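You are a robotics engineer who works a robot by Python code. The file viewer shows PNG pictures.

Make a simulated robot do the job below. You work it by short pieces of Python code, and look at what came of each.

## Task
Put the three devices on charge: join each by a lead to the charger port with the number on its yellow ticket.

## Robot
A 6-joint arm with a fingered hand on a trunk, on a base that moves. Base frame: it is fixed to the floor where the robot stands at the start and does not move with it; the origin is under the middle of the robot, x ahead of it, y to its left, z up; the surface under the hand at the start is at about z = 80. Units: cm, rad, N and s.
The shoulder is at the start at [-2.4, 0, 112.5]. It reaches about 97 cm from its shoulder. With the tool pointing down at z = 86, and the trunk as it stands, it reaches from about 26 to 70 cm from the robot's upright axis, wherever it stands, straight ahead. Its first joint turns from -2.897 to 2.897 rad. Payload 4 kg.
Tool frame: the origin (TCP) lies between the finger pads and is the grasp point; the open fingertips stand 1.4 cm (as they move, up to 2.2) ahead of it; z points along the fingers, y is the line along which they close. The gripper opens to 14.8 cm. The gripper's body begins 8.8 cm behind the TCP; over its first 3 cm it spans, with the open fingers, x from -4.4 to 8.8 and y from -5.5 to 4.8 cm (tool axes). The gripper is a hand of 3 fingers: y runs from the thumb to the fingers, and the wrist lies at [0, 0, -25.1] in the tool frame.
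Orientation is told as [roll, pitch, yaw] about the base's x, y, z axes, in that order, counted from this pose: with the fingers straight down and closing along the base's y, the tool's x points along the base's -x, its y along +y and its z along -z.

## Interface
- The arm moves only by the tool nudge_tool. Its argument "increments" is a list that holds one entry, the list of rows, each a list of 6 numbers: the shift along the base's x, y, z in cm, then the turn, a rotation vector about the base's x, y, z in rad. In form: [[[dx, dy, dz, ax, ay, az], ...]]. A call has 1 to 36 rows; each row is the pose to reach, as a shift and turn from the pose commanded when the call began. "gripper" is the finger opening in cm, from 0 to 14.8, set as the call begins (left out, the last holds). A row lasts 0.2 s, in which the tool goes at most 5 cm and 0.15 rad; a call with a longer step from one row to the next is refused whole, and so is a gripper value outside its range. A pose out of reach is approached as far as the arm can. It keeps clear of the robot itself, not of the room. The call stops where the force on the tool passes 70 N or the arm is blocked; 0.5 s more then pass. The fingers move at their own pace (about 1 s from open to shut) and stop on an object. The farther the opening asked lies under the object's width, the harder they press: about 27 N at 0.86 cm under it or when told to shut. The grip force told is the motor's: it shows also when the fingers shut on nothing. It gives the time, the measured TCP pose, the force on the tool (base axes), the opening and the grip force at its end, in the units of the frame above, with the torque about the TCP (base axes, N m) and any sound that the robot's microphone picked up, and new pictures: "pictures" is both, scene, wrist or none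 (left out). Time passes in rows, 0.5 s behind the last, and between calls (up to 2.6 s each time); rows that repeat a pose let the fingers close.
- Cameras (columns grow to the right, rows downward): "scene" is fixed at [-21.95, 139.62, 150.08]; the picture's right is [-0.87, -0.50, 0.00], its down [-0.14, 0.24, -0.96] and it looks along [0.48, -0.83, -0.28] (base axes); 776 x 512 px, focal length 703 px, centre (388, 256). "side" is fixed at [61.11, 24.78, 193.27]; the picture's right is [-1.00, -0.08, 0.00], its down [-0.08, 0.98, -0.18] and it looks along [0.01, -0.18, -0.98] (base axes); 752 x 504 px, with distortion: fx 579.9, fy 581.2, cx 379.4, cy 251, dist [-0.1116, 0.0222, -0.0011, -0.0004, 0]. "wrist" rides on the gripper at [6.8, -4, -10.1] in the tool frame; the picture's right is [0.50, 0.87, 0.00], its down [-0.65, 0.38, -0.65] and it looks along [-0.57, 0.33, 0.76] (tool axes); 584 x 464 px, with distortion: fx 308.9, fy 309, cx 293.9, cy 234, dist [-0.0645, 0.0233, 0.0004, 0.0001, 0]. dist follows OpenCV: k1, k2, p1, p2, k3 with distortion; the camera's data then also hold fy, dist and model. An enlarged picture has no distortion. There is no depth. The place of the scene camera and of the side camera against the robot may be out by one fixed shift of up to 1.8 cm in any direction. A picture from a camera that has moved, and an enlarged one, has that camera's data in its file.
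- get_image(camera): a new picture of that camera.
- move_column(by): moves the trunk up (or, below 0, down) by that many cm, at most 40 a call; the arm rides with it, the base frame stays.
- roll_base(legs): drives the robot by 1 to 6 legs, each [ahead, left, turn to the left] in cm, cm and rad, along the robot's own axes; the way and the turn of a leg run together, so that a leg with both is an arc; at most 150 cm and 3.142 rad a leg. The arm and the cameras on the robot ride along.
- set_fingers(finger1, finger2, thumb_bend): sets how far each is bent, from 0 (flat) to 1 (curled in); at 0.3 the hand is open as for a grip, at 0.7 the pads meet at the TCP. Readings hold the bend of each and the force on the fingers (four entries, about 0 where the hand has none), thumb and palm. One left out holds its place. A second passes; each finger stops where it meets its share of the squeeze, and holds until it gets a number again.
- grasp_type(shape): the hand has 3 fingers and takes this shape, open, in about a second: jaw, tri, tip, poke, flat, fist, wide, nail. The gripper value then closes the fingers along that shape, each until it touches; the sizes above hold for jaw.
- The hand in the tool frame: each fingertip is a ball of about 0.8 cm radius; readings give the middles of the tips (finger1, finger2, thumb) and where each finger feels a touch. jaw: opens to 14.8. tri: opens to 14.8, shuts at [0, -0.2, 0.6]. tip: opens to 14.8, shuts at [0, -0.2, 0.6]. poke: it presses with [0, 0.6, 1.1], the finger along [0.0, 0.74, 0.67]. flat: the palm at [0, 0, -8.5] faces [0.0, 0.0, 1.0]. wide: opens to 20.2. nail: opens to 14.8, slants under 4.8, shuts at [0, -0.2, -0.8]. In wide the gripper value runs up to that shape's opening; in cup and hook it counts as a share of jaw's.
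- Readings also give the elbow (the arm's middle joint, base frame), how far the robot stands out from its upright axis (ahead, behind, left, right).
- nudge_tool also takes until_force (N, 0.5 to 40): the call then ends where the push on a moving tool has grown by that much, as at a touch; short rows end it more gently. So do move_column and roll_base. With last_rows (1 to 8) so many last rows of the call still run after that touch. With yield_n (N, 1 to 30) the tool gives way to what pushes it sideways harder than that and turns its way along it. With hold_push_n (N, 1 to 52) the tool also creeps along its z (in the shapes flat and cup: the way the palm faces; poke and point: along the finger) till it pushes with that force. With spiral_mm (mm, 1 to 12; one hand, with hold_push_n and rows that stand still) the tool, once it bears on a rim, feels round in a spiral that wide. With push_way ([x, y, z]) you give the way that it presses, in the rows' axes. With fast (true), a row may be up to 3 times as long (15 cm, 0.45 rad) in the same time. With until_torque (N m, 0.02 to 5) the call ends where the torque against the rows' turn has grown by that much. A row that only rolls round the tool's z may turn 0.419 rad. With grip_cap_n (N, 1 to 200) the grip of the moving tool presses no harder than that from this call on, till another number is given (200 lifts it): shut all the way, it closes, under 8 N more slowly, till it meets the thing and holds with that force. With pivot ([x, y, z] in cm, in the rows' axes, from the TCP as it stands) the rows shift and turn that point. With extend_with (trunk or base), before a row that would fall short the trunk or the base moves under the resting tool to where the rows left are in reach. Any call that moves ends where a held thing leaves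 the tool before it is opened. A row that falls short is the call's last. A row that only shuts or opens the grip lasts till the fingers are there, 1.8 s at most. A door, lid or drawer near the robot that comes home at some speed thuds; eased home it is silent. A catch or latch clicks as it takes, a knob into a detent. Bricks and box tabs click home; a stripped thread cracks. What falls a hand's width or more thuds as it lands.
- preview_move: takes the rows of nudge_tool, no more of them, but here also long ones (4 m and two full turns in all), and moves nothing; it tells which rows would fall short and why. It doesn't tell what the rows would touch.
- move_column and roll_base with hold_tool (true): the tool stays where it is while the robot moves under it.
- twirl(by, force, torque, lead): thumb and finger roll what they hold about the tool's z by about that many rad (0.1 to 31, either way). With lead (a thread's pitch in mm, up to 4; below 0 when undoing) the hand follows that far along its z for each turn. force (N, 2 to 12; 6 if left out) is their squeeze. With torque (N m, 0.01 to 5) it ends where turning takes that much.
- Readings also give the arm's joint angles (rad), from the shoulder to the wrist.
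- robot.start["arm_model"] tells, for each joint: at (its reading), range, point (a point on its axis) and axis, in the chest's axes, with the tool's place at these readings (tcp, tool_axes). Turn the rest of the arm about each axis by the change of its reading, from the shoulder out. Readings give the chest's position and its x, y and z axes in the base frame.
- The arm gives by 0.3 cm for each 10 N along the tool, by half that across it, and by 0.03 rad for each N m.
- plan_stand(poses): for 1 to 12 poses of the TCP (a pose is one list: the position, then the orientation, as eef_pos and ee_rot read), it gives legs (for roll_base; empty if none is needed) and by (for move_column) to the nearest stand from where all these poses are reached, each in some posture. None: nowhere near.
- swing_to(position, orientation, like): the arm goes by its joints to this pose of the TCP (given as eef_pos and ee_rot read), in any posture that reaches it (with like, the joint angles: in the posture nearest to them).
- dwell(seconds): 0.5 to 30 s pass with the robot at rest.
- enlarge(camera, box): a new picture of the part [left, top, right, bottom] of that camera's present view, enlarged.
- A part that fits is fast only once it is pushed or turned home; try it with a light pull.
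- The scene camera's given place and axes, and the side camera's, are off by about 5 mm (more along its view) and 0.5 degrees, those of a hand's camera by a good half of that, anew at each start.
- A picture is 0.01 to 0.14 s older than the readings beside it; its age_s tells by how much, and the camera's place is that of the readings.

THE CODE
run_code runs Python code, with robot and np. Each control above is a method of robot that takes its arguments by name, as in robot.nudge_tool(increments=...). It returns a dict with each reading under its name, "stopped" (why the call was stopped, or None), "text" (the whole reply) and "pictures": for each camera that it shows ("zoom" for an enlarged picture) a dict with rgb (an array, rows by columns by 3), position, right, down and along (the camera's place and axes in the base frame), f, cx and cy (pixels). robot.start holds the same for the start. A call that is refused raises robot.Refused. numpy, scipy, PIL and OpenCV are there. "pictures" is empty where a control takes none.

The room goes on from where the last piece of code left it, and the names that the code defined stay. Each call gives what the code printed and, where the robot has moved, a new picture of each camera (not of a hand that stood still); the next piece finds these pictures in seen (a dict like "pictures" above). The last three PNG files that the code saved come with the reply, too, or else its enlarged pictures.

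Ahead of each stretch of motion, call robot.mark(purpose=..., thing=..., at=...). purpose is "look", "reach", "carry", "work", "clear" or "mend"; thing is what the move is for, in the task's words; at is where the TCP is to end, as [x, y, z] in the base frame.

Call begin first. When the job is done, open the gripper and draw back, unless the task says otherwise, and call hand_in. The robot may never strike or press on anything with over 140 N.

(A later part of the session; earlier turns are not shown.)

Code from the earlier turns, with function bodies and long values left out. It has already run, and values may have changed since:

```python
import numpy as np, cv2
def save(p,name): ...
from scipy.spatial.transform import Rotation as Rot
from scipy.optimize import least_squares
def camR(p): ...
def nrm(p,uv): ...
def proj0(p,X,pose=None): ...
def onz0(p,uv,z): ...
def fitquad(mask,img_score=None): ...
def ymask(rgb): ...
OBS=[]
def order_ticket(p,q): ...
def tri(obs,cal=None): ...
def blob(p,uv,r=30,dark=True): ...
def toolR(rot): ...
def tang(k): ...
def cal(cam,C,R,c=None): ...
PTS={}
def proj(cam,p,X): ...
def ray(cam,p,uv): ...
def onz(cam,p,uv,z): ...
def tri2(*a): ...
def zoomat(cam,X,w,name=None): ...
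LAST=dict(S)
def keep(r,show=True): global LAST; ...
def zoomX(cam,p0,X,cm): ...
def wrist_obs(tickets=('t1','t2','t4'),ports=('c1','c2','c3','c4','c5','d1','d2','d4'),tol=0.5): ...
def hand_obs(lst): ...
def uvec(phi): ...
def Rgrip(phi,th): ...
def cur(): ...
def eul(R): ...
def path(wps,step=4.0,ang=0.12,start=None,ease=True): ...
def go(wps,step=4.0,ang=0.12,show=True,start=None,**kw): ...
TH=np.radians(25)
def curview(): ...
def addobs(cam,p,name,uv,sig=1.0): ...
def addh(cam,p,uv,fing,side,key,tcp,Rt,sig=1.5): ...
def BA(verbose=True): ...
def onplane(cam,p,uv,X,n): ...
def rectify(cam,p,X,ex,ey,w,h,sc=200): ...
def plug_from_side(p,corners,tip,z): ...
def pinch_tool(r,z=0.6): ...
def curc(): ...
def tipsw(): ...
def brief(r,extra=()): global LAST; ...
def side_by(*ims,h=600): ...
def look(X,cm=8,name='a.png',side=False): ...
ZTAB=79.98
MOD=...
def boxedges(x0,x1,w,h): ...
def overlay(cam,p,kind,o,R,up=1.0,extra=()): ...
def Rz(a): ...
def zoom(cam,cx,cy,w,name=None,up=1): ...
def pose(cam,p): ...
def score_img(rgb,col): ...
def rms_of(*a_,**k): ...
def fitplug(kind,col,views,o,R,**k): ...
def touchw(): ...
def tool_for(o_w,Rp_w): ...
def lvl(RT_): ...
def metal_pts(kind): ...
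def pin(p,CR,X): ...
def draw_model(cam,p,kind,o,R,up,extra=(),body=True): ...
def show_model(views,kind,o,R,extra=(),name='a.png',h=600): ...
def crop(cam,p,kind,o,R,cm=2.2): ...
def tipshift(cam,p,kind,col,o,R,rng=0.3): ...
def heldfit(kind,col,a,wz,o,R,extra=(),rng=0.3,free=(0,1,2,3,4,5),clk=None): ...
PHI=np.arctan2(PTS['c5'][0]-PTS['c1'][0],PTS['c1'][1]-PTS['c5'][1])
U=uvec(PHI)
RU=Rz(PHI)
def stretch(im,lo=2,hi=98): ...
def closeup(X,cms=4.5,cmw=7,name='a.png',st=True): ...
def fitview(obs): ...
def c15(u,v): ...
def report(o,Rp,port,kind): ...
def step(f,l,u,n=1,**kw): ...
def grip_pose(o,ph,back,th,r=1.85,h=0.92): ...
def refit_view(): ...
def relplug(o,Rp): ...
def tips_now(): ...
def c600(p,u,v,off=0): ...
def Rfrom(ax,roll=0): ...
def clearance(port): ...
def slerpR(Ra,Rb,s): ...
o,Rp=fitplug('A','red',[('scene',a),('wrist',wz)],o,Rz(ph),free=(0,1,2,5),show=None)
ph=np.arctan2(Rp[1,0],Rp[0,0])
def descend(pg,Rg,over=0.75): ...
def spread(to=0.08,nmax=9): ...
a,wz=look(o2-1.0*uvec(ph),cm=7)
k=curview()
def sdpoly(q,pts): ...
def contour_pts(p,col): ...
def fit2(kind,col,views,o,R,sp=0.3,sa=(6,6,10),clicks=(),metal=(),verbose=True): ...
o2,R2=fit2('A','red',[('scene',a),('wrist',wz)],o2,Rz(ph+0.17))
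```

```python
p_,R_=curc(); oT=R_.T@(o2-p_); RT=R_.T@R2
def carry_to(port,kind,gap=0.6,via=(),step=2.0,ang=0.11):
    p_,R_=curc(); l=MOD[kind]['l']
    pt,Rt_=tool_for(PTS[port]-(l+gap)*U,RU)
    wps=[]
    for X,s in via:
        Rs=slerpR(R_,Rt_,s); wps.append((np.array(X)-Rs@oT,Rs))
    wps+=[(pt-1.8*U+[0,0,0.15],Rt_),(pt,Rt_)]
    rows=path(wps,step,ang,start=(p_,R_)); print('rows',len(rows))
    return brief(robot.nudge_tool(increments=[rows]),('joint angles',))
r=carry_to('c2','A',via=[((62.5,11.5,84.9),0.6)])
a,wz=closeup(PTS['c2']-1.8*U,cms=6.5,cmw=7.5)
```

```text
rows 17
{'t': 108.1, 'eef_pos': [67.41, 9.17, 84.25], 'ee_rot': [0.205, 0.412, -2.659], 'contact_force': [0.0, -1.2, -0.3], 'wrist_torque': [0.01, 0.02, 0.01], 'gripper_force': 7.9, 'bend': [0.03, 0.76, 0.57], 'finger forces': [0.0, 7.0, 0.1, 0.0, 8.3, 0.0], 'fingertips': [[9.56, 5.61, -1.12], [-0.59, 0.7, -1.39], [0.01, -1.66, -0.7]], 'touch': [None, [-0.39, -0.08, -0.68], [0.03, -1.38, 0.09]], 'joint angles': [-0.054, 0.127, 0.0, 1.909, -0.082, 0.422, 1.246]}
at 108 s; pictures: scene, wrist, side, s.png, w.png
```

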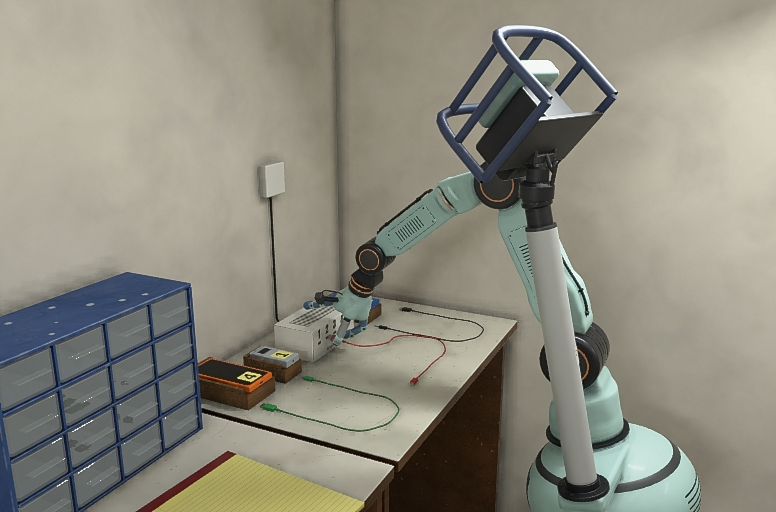

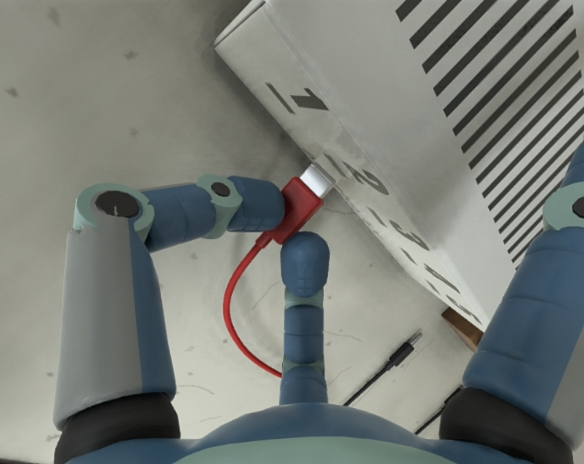

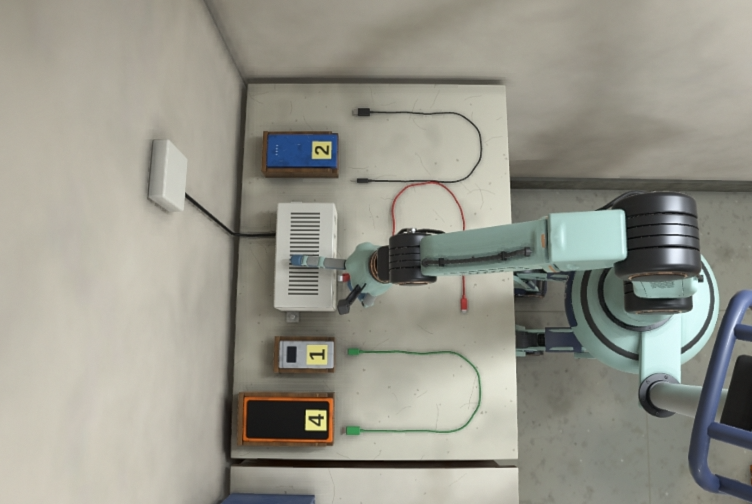

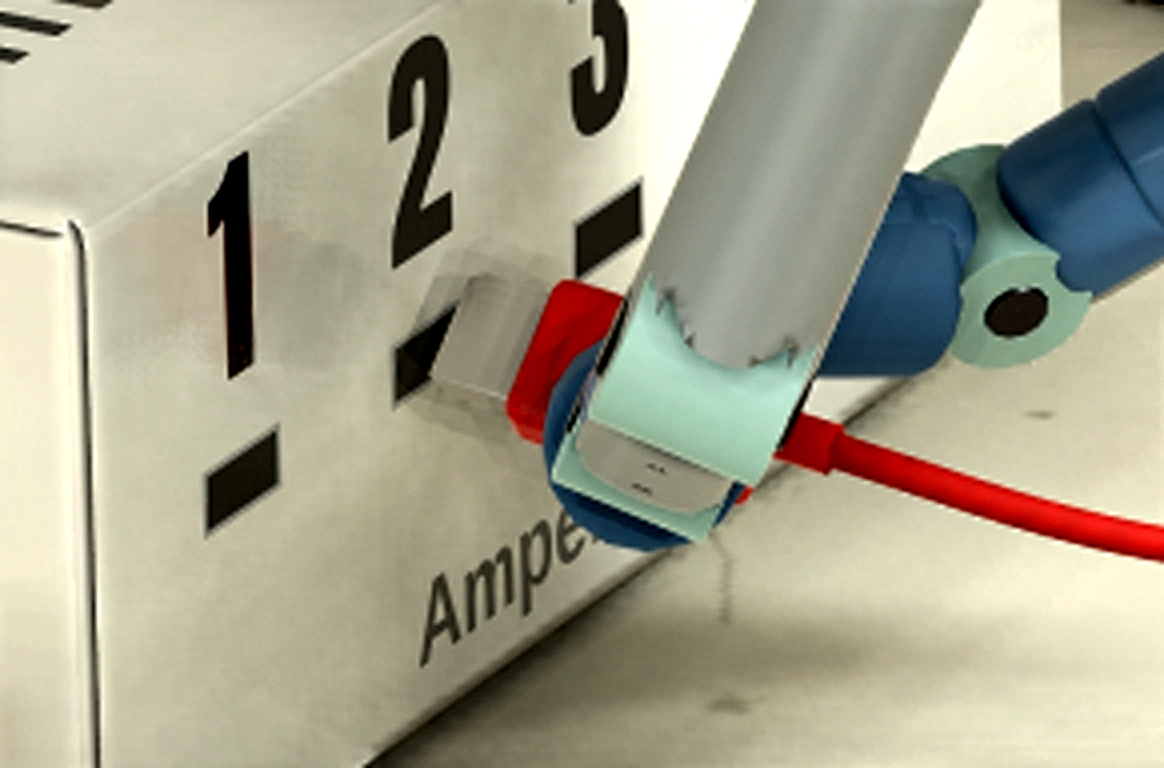

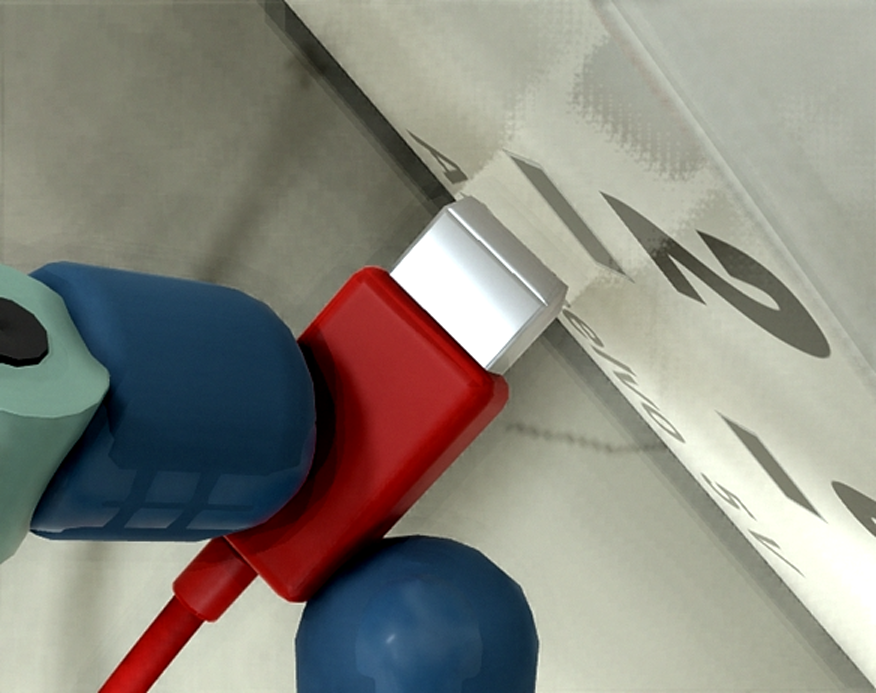

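```python
robot.mark(purpose='mend',thing="red lead's big plug",at=list(LAST['eef_pos']))
r=brief(robot.nudge_tool(increments=[[[0]*6]*3],grip_cap_n=5))
a,wz=look(PTS['c2']-1.8*U,cm=7)
```

```text
{'t': 108.8, 'eef_pos': [67.49, 9.26, 84.5], 'ee_rot': [0.205, 0.412, -2.659], 'contact_force': [0.5, -0.3, 0.1], 'mean force': [0.1, -0.01, 0.1], 'wrist_torque': [0.0, -0.05, 0.01], 'gripper_force': 5.0, 'bend': [0.03, 0.76, 0.98], 'finger forces': [0.0, 4.7, 0.0, 0.1, 5.6, 0.1], 'fingertips': [[9.64, 5.47, -1.09], [-0.65, 0.52, -1.47], [-0.03, -1.68, -0.59]], 'touch': [None, [-0.32, -0.22, -0.74], [-0.16, -1.43, 0.08]]}
at 109 s; pictures: scene, wrist, side, a.png
```

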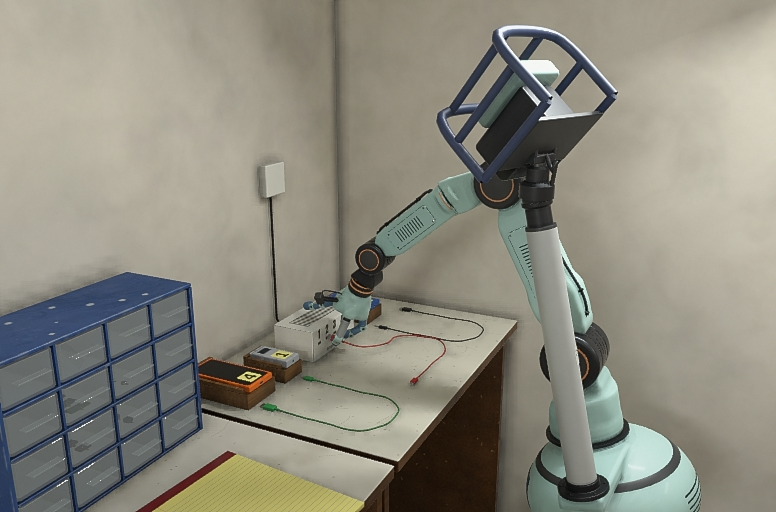

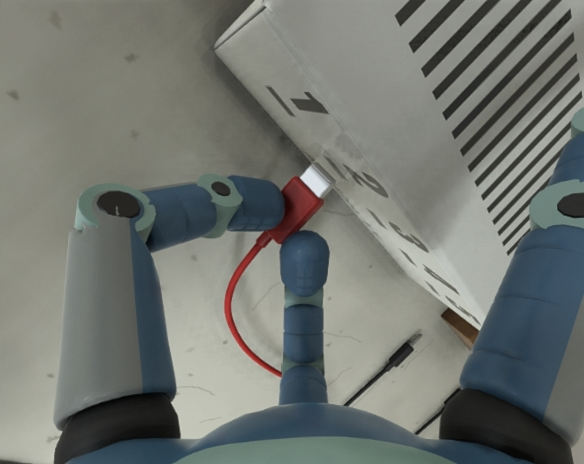

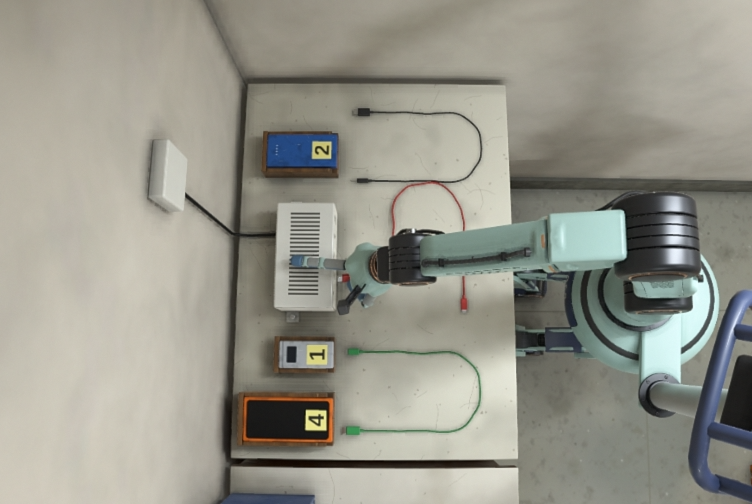

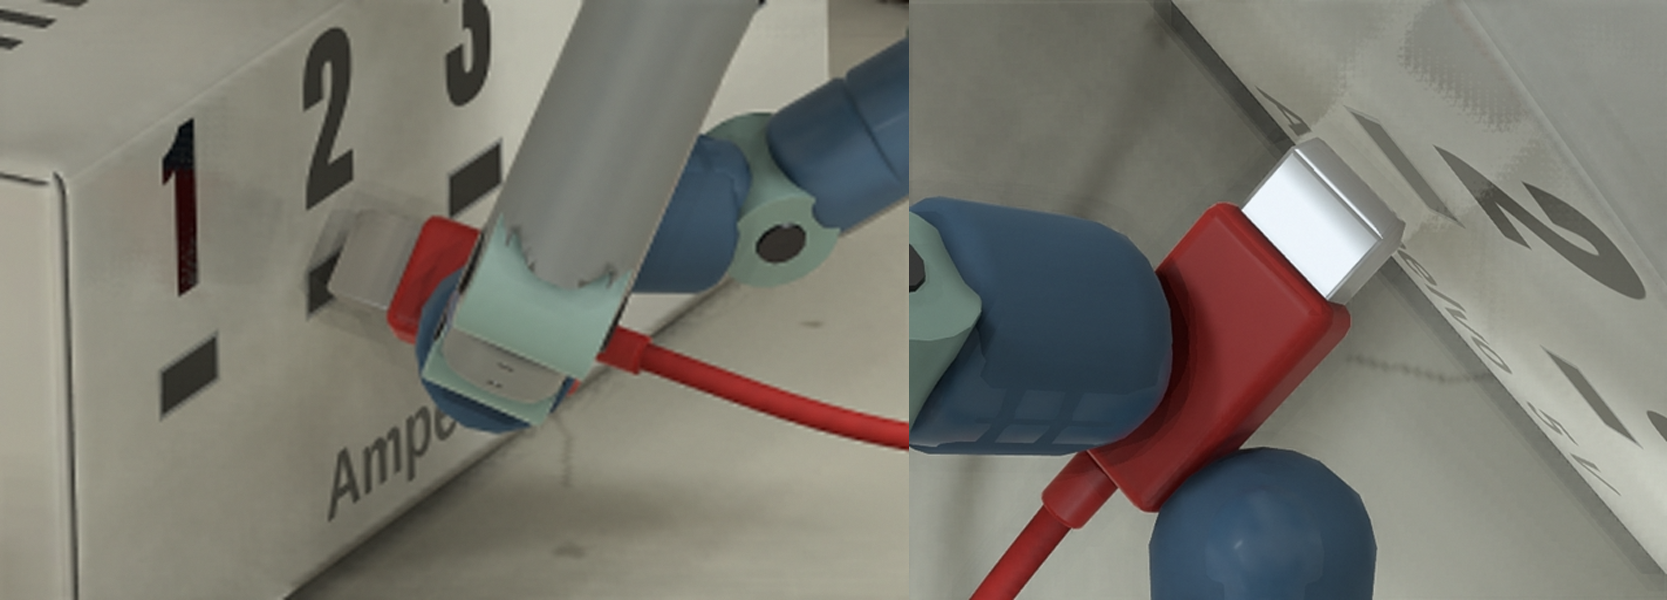

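```python
p_,R_=cur()
robot.mark(purpose='mend',thing="red lead's big plug",at=list(np.round(p_-8.3*U-[0,0,3.9],2)))
r=go([(p_-5*U-[0,0,0.2],R_),(p_-8.0*U-[0,0,0.9],R_),(p_-8.3*U-[0,0,2.9],R_)],step=1.8,show=False); brief(r)
if not r['stopped']:
    r=brief(robot.nudge_tool(increments=[[[0,0,-0.17*i,0,0,0] for i in range(1,13)]],until_force=9))
print(tipsw(),touchw())
a,wz=look(np.array(LAST['eef_pos'])+0.3*U,cm=8)
```

```text
{'t': 110.8, 'eef_pos': [59.01, 8.47, 81.38], 'ee_rot': [0.207, 0.412, -2.658], 'contact_force': [0.6, 0.1, -0.3], 'wrist_torque': [0.0, 0.02, 0.01], 'gripper_force': 5.2, 'bend': [0.05, 0.76, 0.57], 'finger forces': [0.0, 4.6, 0.0, 0.0, 5.6, 0.1], 'fingertips': [[9.28, 5.42, -0.89], [-0.65, 0.52, -1.47], [-0.03, -1.68, -0.59]], 'touch': [None, [-0.28, -0.28, -0.78], [-0.14, -1.43, 0.28]]}
{'t': 113.1, 'eef_pos': [59.1, 8.81, 80.85], 'ee_rot': [0.207, 0.417, -2.66], 'contact_force': [-0.2, 1.1, 3.7], 'wrist_torque': [0.0, 0.02, -0.03], 'gripper_force': 3.5, 'bend': [0.03, 0.78, 0.58], 'finger forces': [0.0, 3.8, 0.0, 0.0, 3.3, 0.0], 'fingertips': [[9.71, 5.55, -1.28], [-0.45, 0.64, -1.65], [-0.06, -1.62, -0.65]], 'touch': [None, [-0.03, -0.16, -0.96], [-0.05, -1.27, -0.2]], 'stopped': "stopped in row 9: the force on the tool changed by as much as was asked; the commanded pose now lies on the row's line, as far along as the tool got"}
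[[68.503  7.893 86.971]
 [58.242  8.037 82.264]
 [58.146 10.251 81.103]] [None, array([58.59,  8.94, 81.67]), array([58.49,  9.94, 80.77])]
at 113 s; pictures: scene, wrist, side, a.png
```

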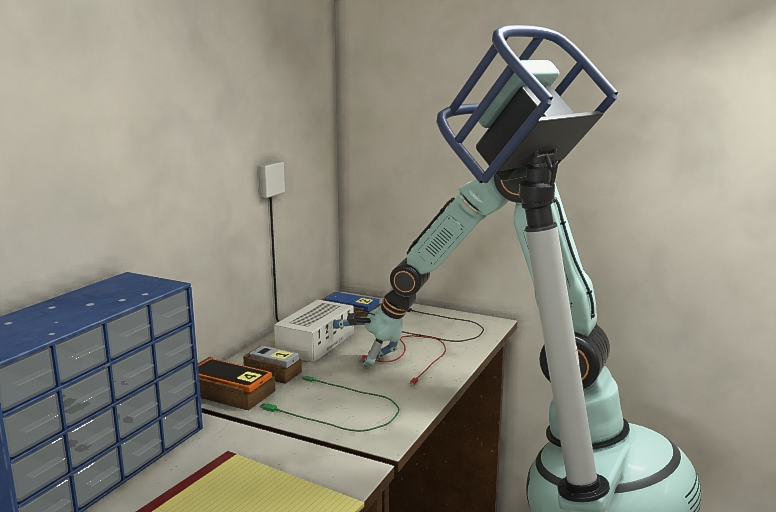

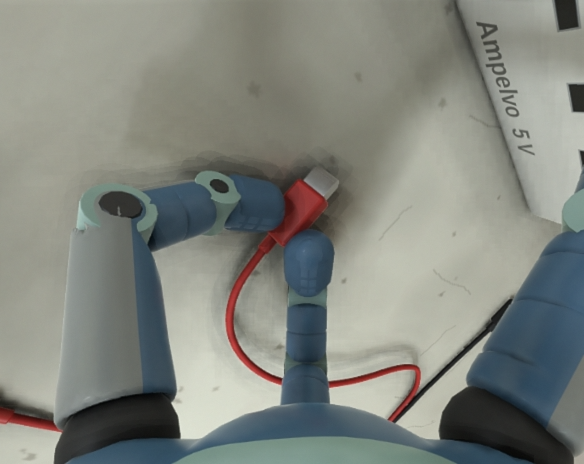

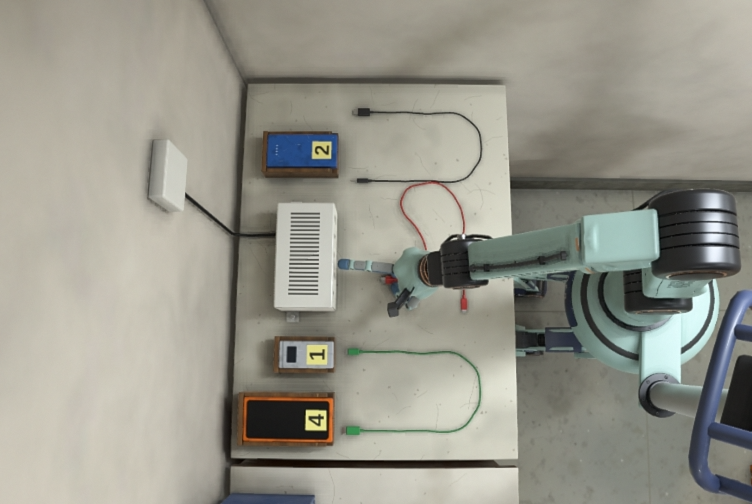

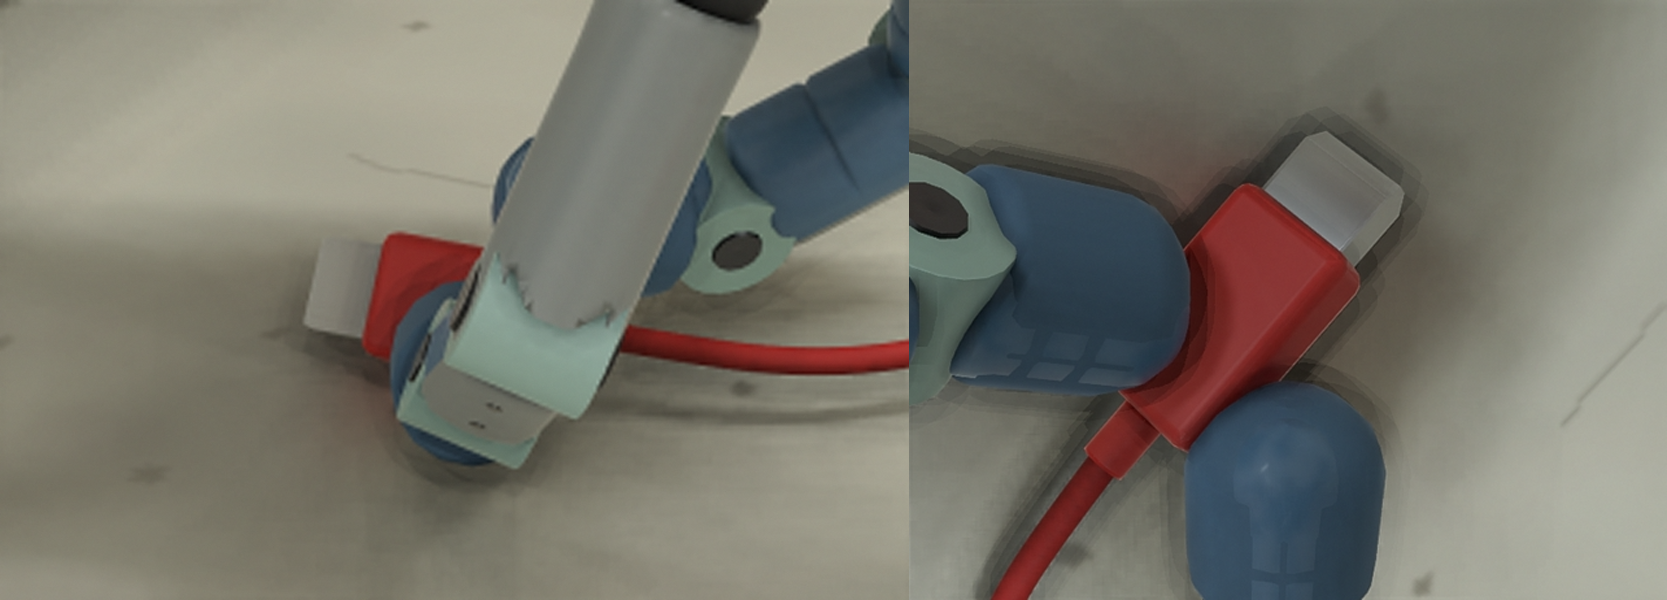

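```python
r=brief(robot.nudge_tool(increments=[[[0,0,0.08,0,0,0],[0,0,0.15,0,0,0]]],grip_cap_n=11))
```

```text
{'t': 113.9, 'eef_pos': [59.2, 8.62, 80.8], 'ee_rot': [0.207, 0.415, -2.66], 'contact_force': [0.0, 0.6, 1.6], 'wrist_torque': [0.04, 0.0, 0.0], 'gripper_force': 1.5, 'bend': [0.0, 0.78, 0.58], 'finger forces': [0.1, 1.8, 0.0, 0.1, 1.6, 0.0], 'fingertips': [[9.98, 5.71, -1.51], [-0.41, 0.49, -1.54], [-0.06, -1.62, -0.65]], 'touch': [None, [-0.02, -0.2, -0.97], [-0.2, -1.31, 0.04]]}
at 114 s; pictures: scene, wrist, side
```

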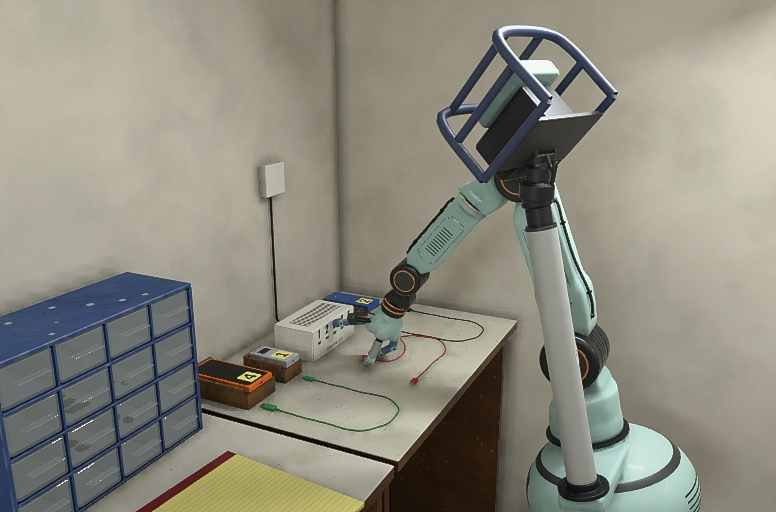

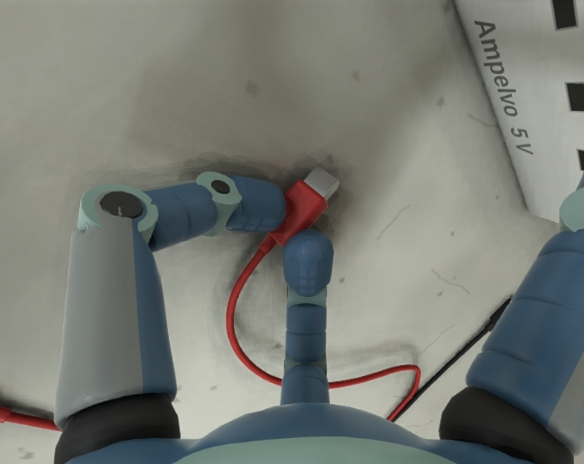

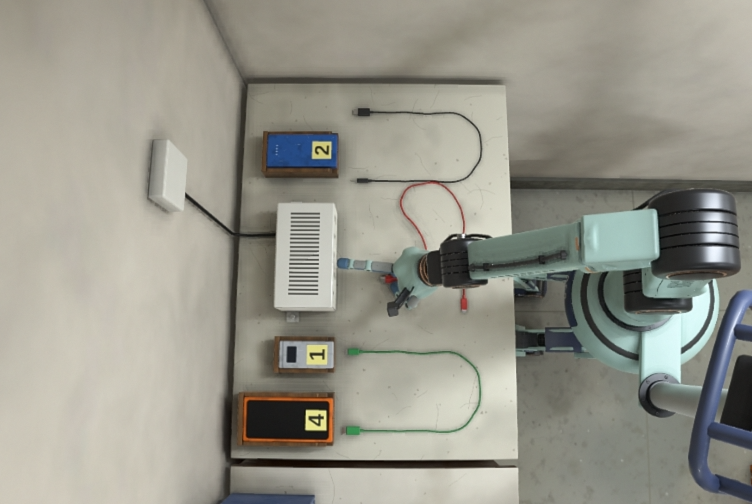

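```python
p_,R_=cur()
Rn=Rgrip(PHI+np.radians(8),TH)
pin_=p_+R_@pinch_tool(1.7,-0.85); pn=pin_-Rn@pinch_tool(1.7,-0.85); pn[2]=80.75
rows=[list(np.r_[pn-p_,Rot.from_matrix(Rn@R_.T).as_rotvec()]*s) for s in (0,0.1,0.25,0.45,0.65,0.85,0.95,1,1)]
r=brief(robot.nudge_tool(increments=[rows],gripper=2.8,grip_cap_n=7))
```

```text
{'t': 116.3, 'eef_pos': [59.27, 8.9, 80.66], 'ee_rot': [0.223, 0.377, -2.363], 'contact_force': [-0.8, -0.2, 0.4], 'wrist_torque': [0.0, -0.02, 0.04], 'gripper_force': 2.5, 'bend': [0.69, 0.73, 0.53], 'finger forces': [0.1, 0.0, 0.0, 0.0, 0.1, 0.0], 'fingertips': [[1.97, 1.04, -1.13], [-1.13, 0.68, -1.1], [-0.05, -2.5, -0.97]]}
at 116 s; pictures: scene, wrist, side
```

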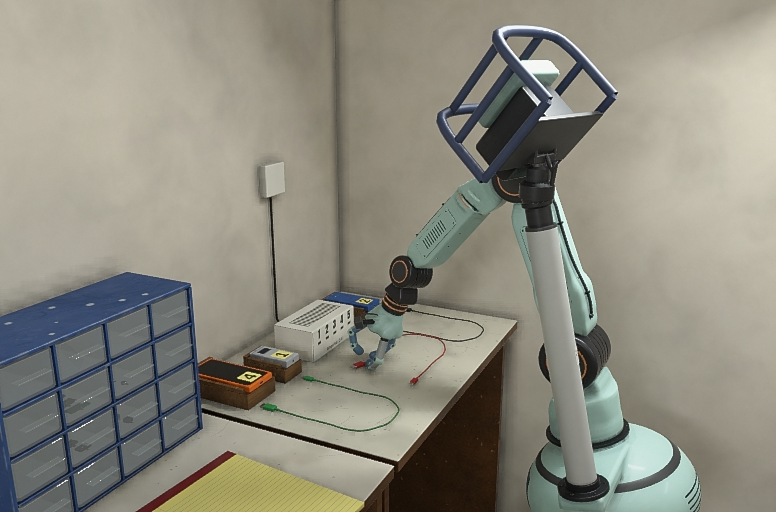

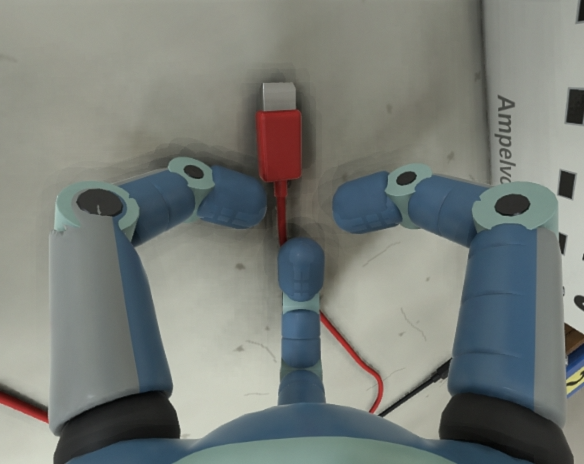

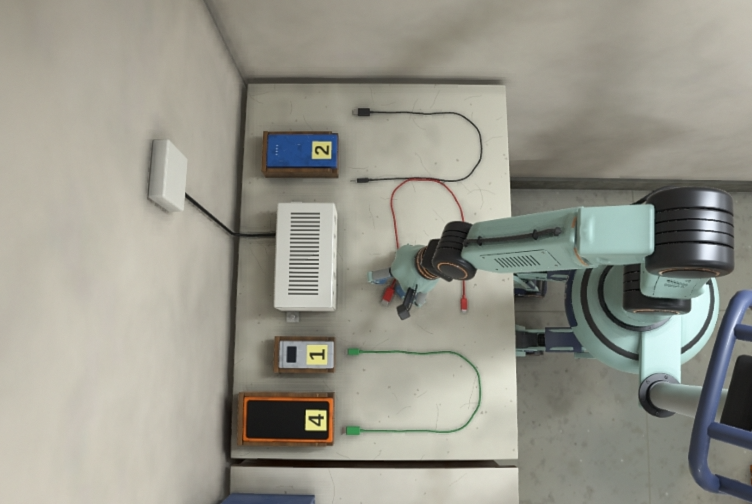

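```python
wrist_obs(tickets=(),ports=('c2','c3','c4'),tol=0.7); refit_view()
a,wz=look(np.array(LAST['eef_pos'])+[0,0.5,0],cm=10)
```

```text
[('c2', array([0.08, 0.05]), np.float64(1.09)), ('c3', array([0.09, 0.07]), np.float64(1.12)), ('c4', 'no')]
view e [ 0.001  0.044 -0.08   0.     0.     0.   ] res [ 0.005  0.002 -0.006 -0.004]
at 116 s; pictures: a.png
```

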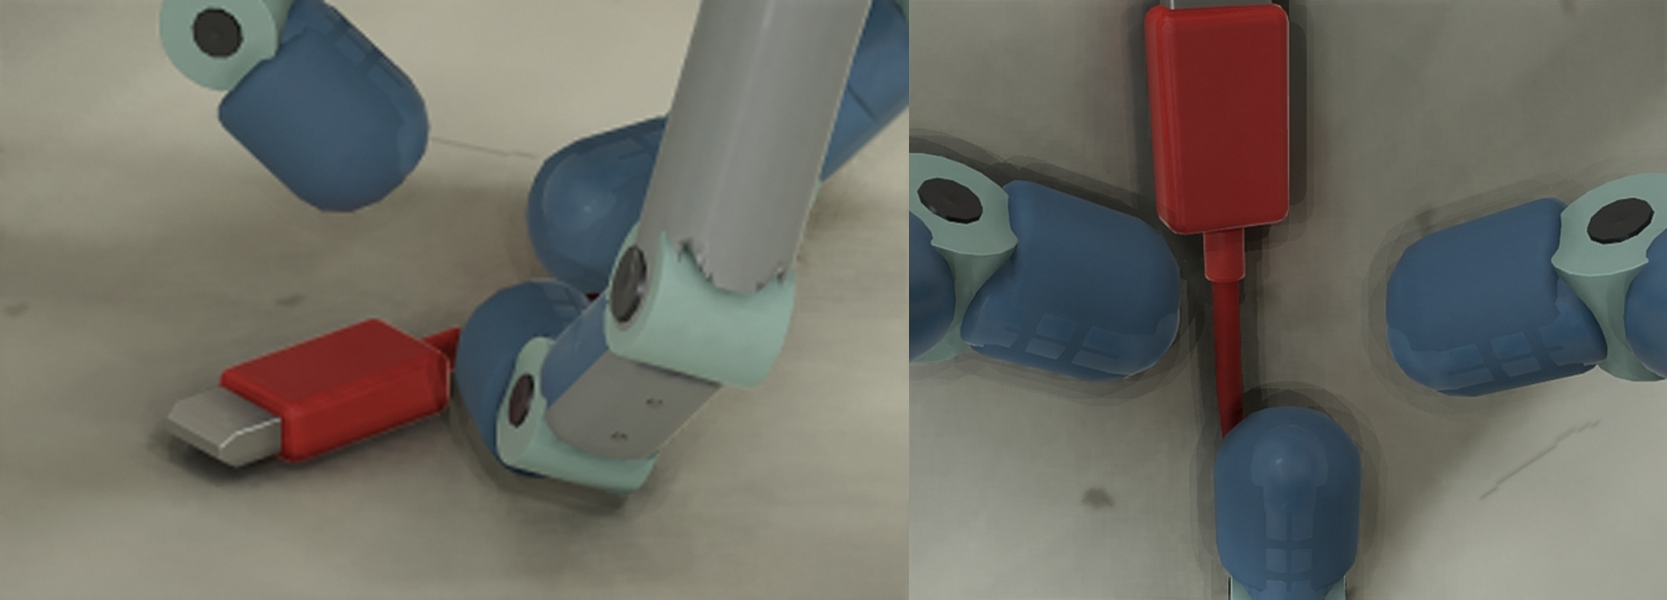

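```python
A_=onz('wrist',wz,[c600(wz,1217,10,909),c600(wz,1224,222,909)],ZTAB+0.75); ph=np.arctan2(*(A_[0]-A_[1])[1::-1]); o=np.r_[A_[0][:2],ZTAB+0.42]
a,wz=look(o-0.8*uvec(ph),cm=7)
o,Rp=fit2('A','red',[('scene',a),('wrist',wz)],o,Rz(ph),sa=(1,1,10)); ph=np.arctan2(Rp[1,0],Rp[0,0])
pg,Rg=grip_pose(o,ph,1.9,TH); print(pg)
robot.mark(purpose='mend',thing="red lead's big plug",at=list(np.round(pg,2)))
p_,R_=curc()
r=go([(p_+[0,0.2,1.3],slerpR(R_,Rg,0.05)),(pg+[0,0,1.6],Rg)],step=1.2,ang=0.13,start=(p_,R_),show=False); brief(r)
wrist_obs(tickets=(),ports=('c1','c2'),tol=0.7); refit_view()
a,wz=look(o-0.8*uvec(ph),cm=7)
o,Rp=fit2('A','red',[('scene',a),('wrist',wz)],o,Rz(ph),sa=(1,1,10)); show_model([('scene',a),('wrist',wz)],'A',o,Rp); ph=np.arctan2(Rp[1,0],Rp[0,0])
print(relplug(o,Rp))
```

```text
plug o [59.748 13.325 80.491] rpy [-0.2  0.1 70.5] sd [0.01 0.01 0.01] [0.9 0.5 0.4] n,rms [(156, 0.014), (222, 0.008)] clk []
[59.51  12.651 80.548]
{'t': 119.0, 'eef_pos': [59.57, 12.49, 82.25], 'ee_rot': [0.235, 0.368, -1.345], 'contact_force': [0.6, -1.0, 0.3], 'wrist_torque': [0.04, -0.02, 0.04], 'gripper_force': 0.0, 'bend': [0.67, 0.68, 0.56], 'finger forces': [0.1, 0.1, 0.0, 0.0, 0.0, 0.1], 'fingertips': [[1.89, 1.07, -0.82], [-1.92, 1.02, -0.81], [0.08, -2.2, -0.78]]}
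[('c1', array([0.05, 0.17]), np.float64(0.91)), ('c2', array([0.13, 0.12]), np.float64(1.17))]
view e [-0.272  0.097 -0.019  0.001 -0.    -0.001] res [ 0.031 -0.017 -0.034  0.013]
plug o [59.549 13.365 80.609] rpy [-0.1  0.2 70.4] sd [0.01 0.01 0.01] [0.9 0.7 0.7] n,rms [(130, 0.016), (133, 0.006)] clk []
[[ 0.796 -0.     3.283]
 [-2.215 -1.864  1.876]
 [-2.082  1.924  1.875]]
at 119 s; pictures: scene, wrist, side, a.png
```

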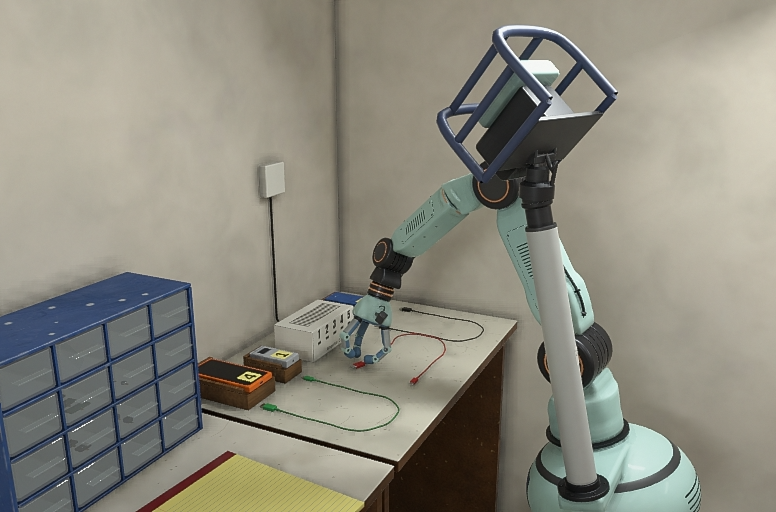

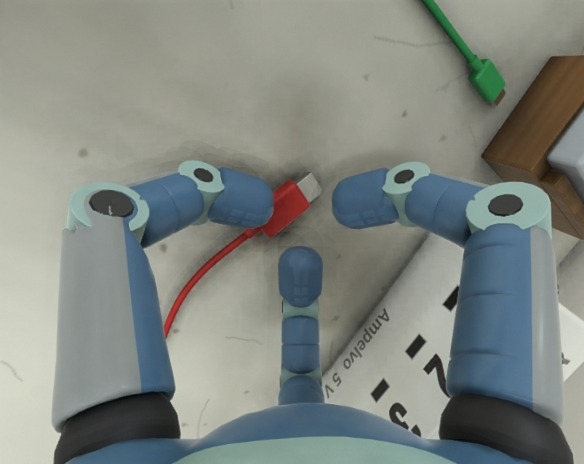

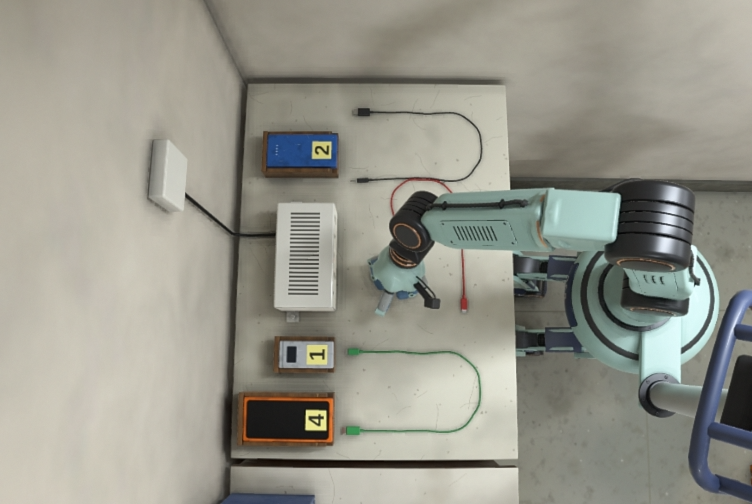

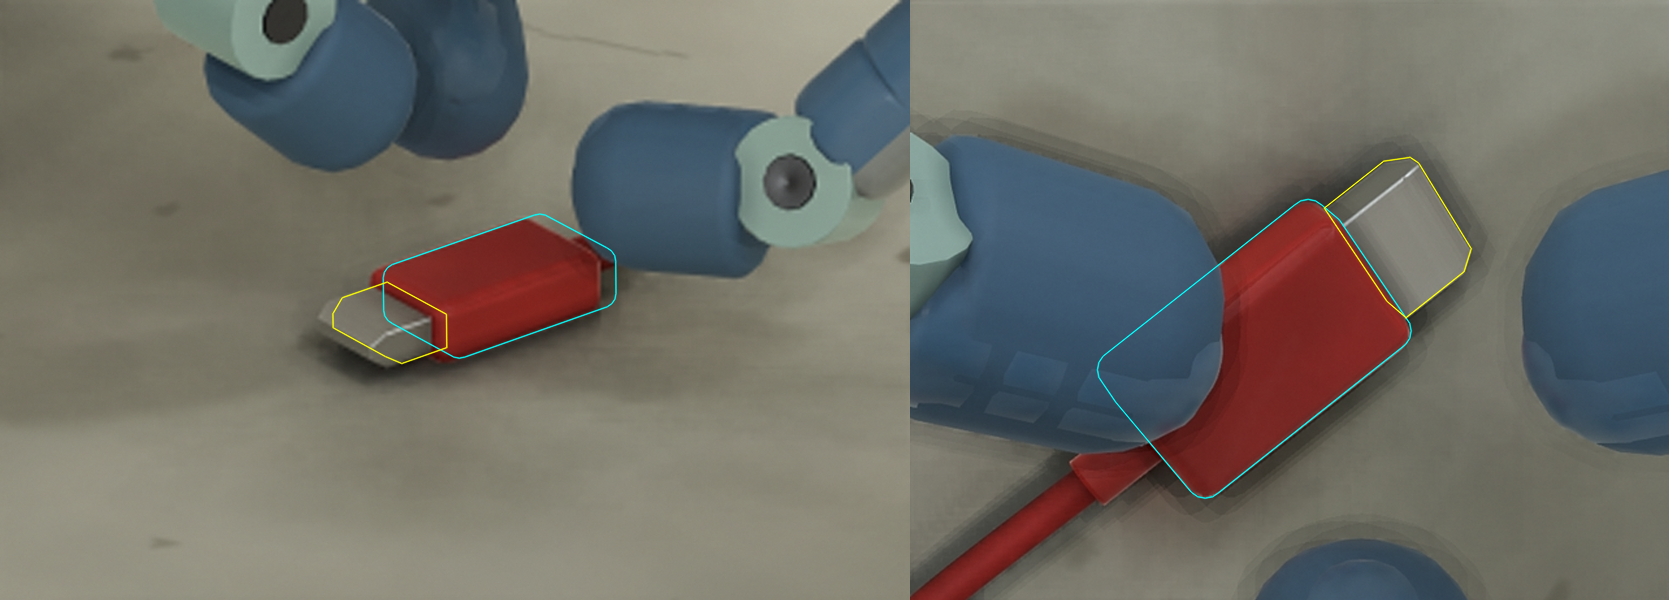

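```python
import inspect
def drop(names):
    k=curview(); OBS[:]=[o_ for o_ in OBS if not(o_.get('view')==k and o_['name'] in names)]
drop(['c1']); refit_view()
o,Rp=fit2('A','red',[('scene',a),('wrist',wz)],o,Rz(ph),sa=(1,1,10)); ph=np.arctan2(Rp[1,0],Rp[0,0])
pg,Rg=grip_pose(o,ph,1.9,TH)
r=descend(pg,Rg); T_=relplug(o,Rp); print(T_,touchw())
if r['stopped'] and T_[1:,2].max()<0.75 and abs(T_[1,1]+T_[2,1])<0.6:
    r=brief(robot.nudge_tool(increments=[[[0]*6]*5],gripper=0,hold_push_n=5,push_way=[0,0,-1]),('gripper_width',)); print(relplug(o,Rp),touchw())
a,wz=look(o-1.2*uvec(ph),cm=8)
```

```text
view e [-0.069  0.004 -0.136  0.     0.001 -0.   ] res [-0.002 -0.002]
plug o [59.769 13.285 80.468] rpy [-0.1 -0.  70.8] sd [0.01 0.01 0.01] [0.9 0.6 0.7] n,rms [(159, 0.015), (133, 0.011)] clk []
{'t': 121.5, 'eef_pos': [59.38, 12.74, 80.56], 'ee_rot': [0.23, 0.374, -1.34], 'contact_force': [-0.7, -0.2, 1.6], 'wrist_torque': [-0.01, 0.01, 0.0], 'gripper_force': 0.0, 'bend': [0.67, 0.68, 0.56], 'finger forces': [0.0, 0.5, 0.1, 0.1, 0.4, 0.1], 'fingertips': [[1.89, 1.07, -0.82], [-1.92, 1.02, -0.81], [0.08, -2.2, -0.78]], 'touch': [None, [-2.39, 0.76, -0.1], [-0.57, -2.6, -0.12]], 'stopped': "stopped in row 10: the force on the tool changed by as much as was asked; the commanded pose now lies on the row's line, as far along as the tool got"}
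[[ 0.98   0.203  1.753]
 [-2.032 -1.654  0.338]
 [-1.904  2.135  0.366]] [None, array([60.61, 10.64, 79.94]), array([56.97, 11.81, 79.91])]
{'t': 123.8, 'eef_pos': [59.29, 12.7, 80.46], 'ee_rot': [0.231, 0.377, -1.338], 'contact_force': [1.0, -0.1, 3.2], 'mean force': [0.29, 0.94, 5.05], 'wrist_torque': [0.01, 0.06, 0.03], 'gripper_force': 7.2, 'bend': [0.78, 0.71, 0.59], 'finger forces': [3.3, 5.3, 0.0, 0.1, 4.9, 0.1], 'fingertips': [[0.16, 0.13, -1.16], [-1.36, 0.94, -0.84], [0.02, -1.55, -0.92]], 'touch': [[-0.31, -0.26, -0.53], [-1.15, 0.4, -0.28], [-0.4, -1.1, -0.2]], 'gripper_width': 1.14}
[[-1.019  0.225  1.129]
 [-1.707 -1.235  0.449]
 [-1.788  1.611  0.506]] [array([59.03, 12.17, 80.77]), array([59.88, 11.6 , 80.38]), array([58.28, 12.1 , 80.26])]
at 124 s; pictures: scene, wrist, side, a.png
```

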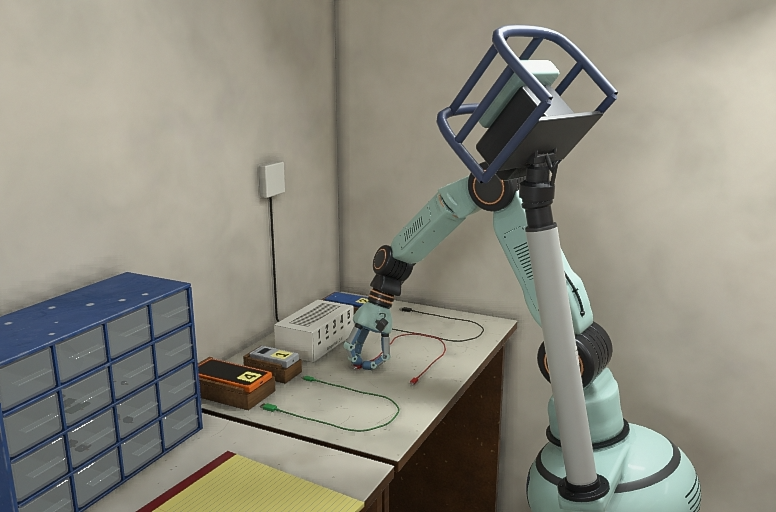

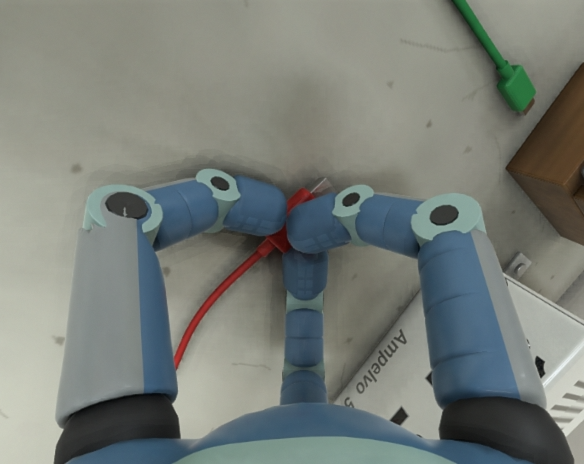

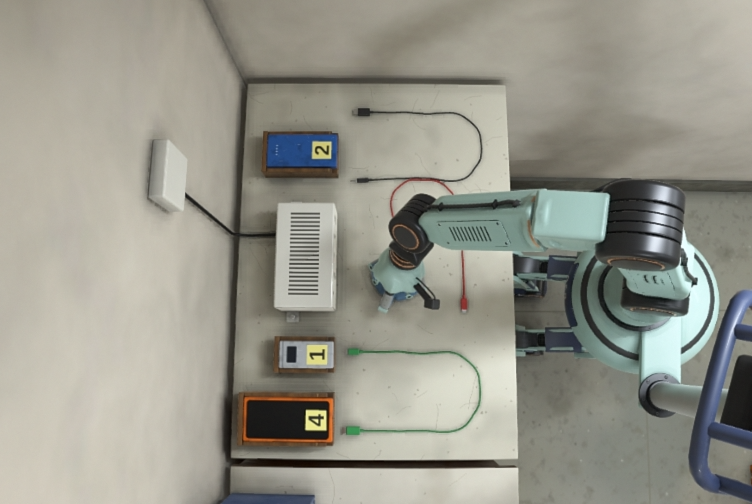

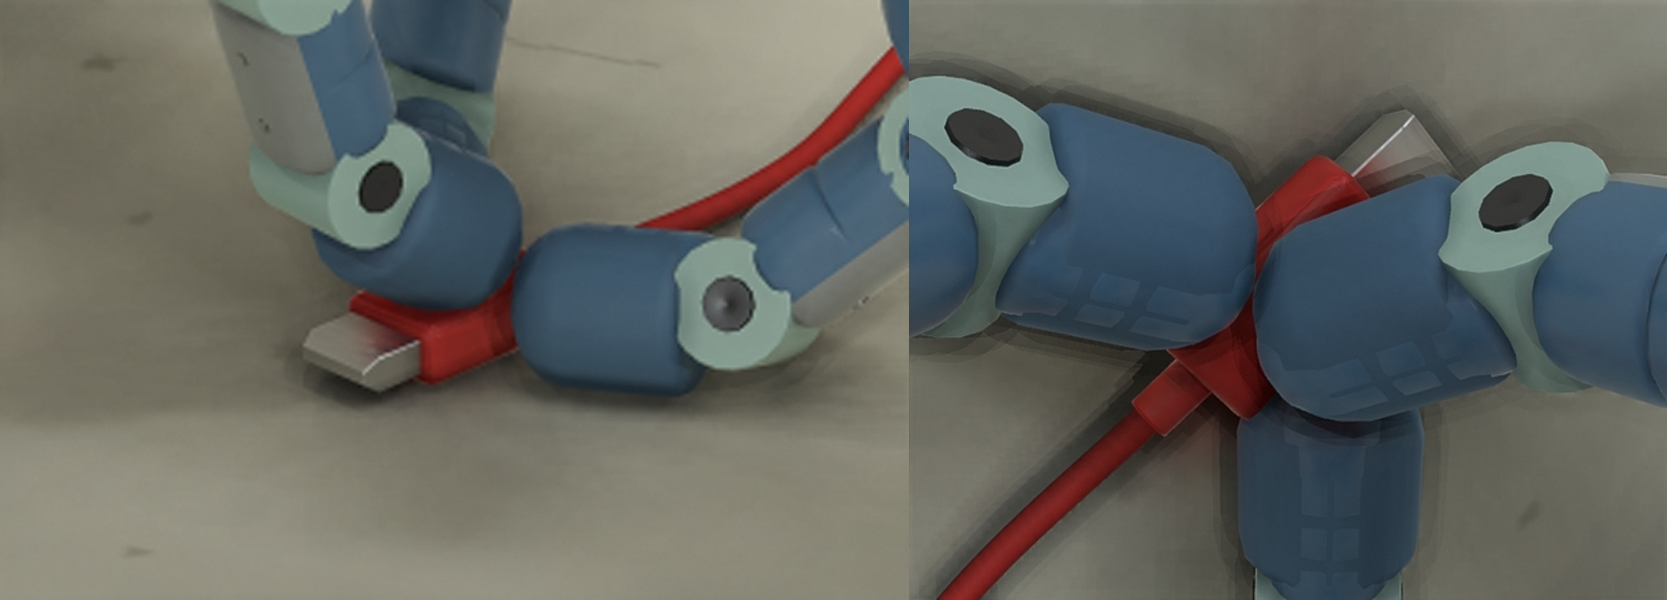

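```python
spread(nmax=1)
r=brief(robot.nudge_tool(increments=[[[0]*6]],grip_cap_n=200))
if max(r['finger forces'][1],r['finger forces'][4])<7: spread()
print(relplug(o,Rp))
```

```text
125.1 [0.72, 0.71, 0.59] [2.5, 7.1, 0.0, 0.0, 7.1, 0.1] [[1.1, 0.68, -0.73], [-1.36, 0.94, -0.84], [0.02, -1.55, -0.92]] [-0.4, 0.3, 3.1]
{'t': 125.8, 'eef_pos': [59.29, 12.71, 80.44], 'ee_rot': [0.231, 0.377, -1.338], 'contact_force': [0.1, 0.9, 1.1], 'mean force': [0.4, 0.01, 2.04], 'wrist_torque': [0.01, 0.0, -0.02], 'gripper_force': 8.4, 'bend': [0.51, 0.71, 0.59], 'finger forces': [0.1, 7.9, 0.0, 0.0, 8.0, 0.0], 'fingertips': [[3.79, 2.15, 0.36], [-1.36, 0.94, -0.84], [0.02, -1.55, -0.92]], 'touch': [None, [-1.1, 0.28, -0.25], [-0.37, -1.05, -0.24]]}
[[ 3.396  0.296  1.499]
 [-1.698 -1.232  0.429]
 [-1.778  1.614  0.486]]
at 126 s; pictures: scene, wrist, side
```

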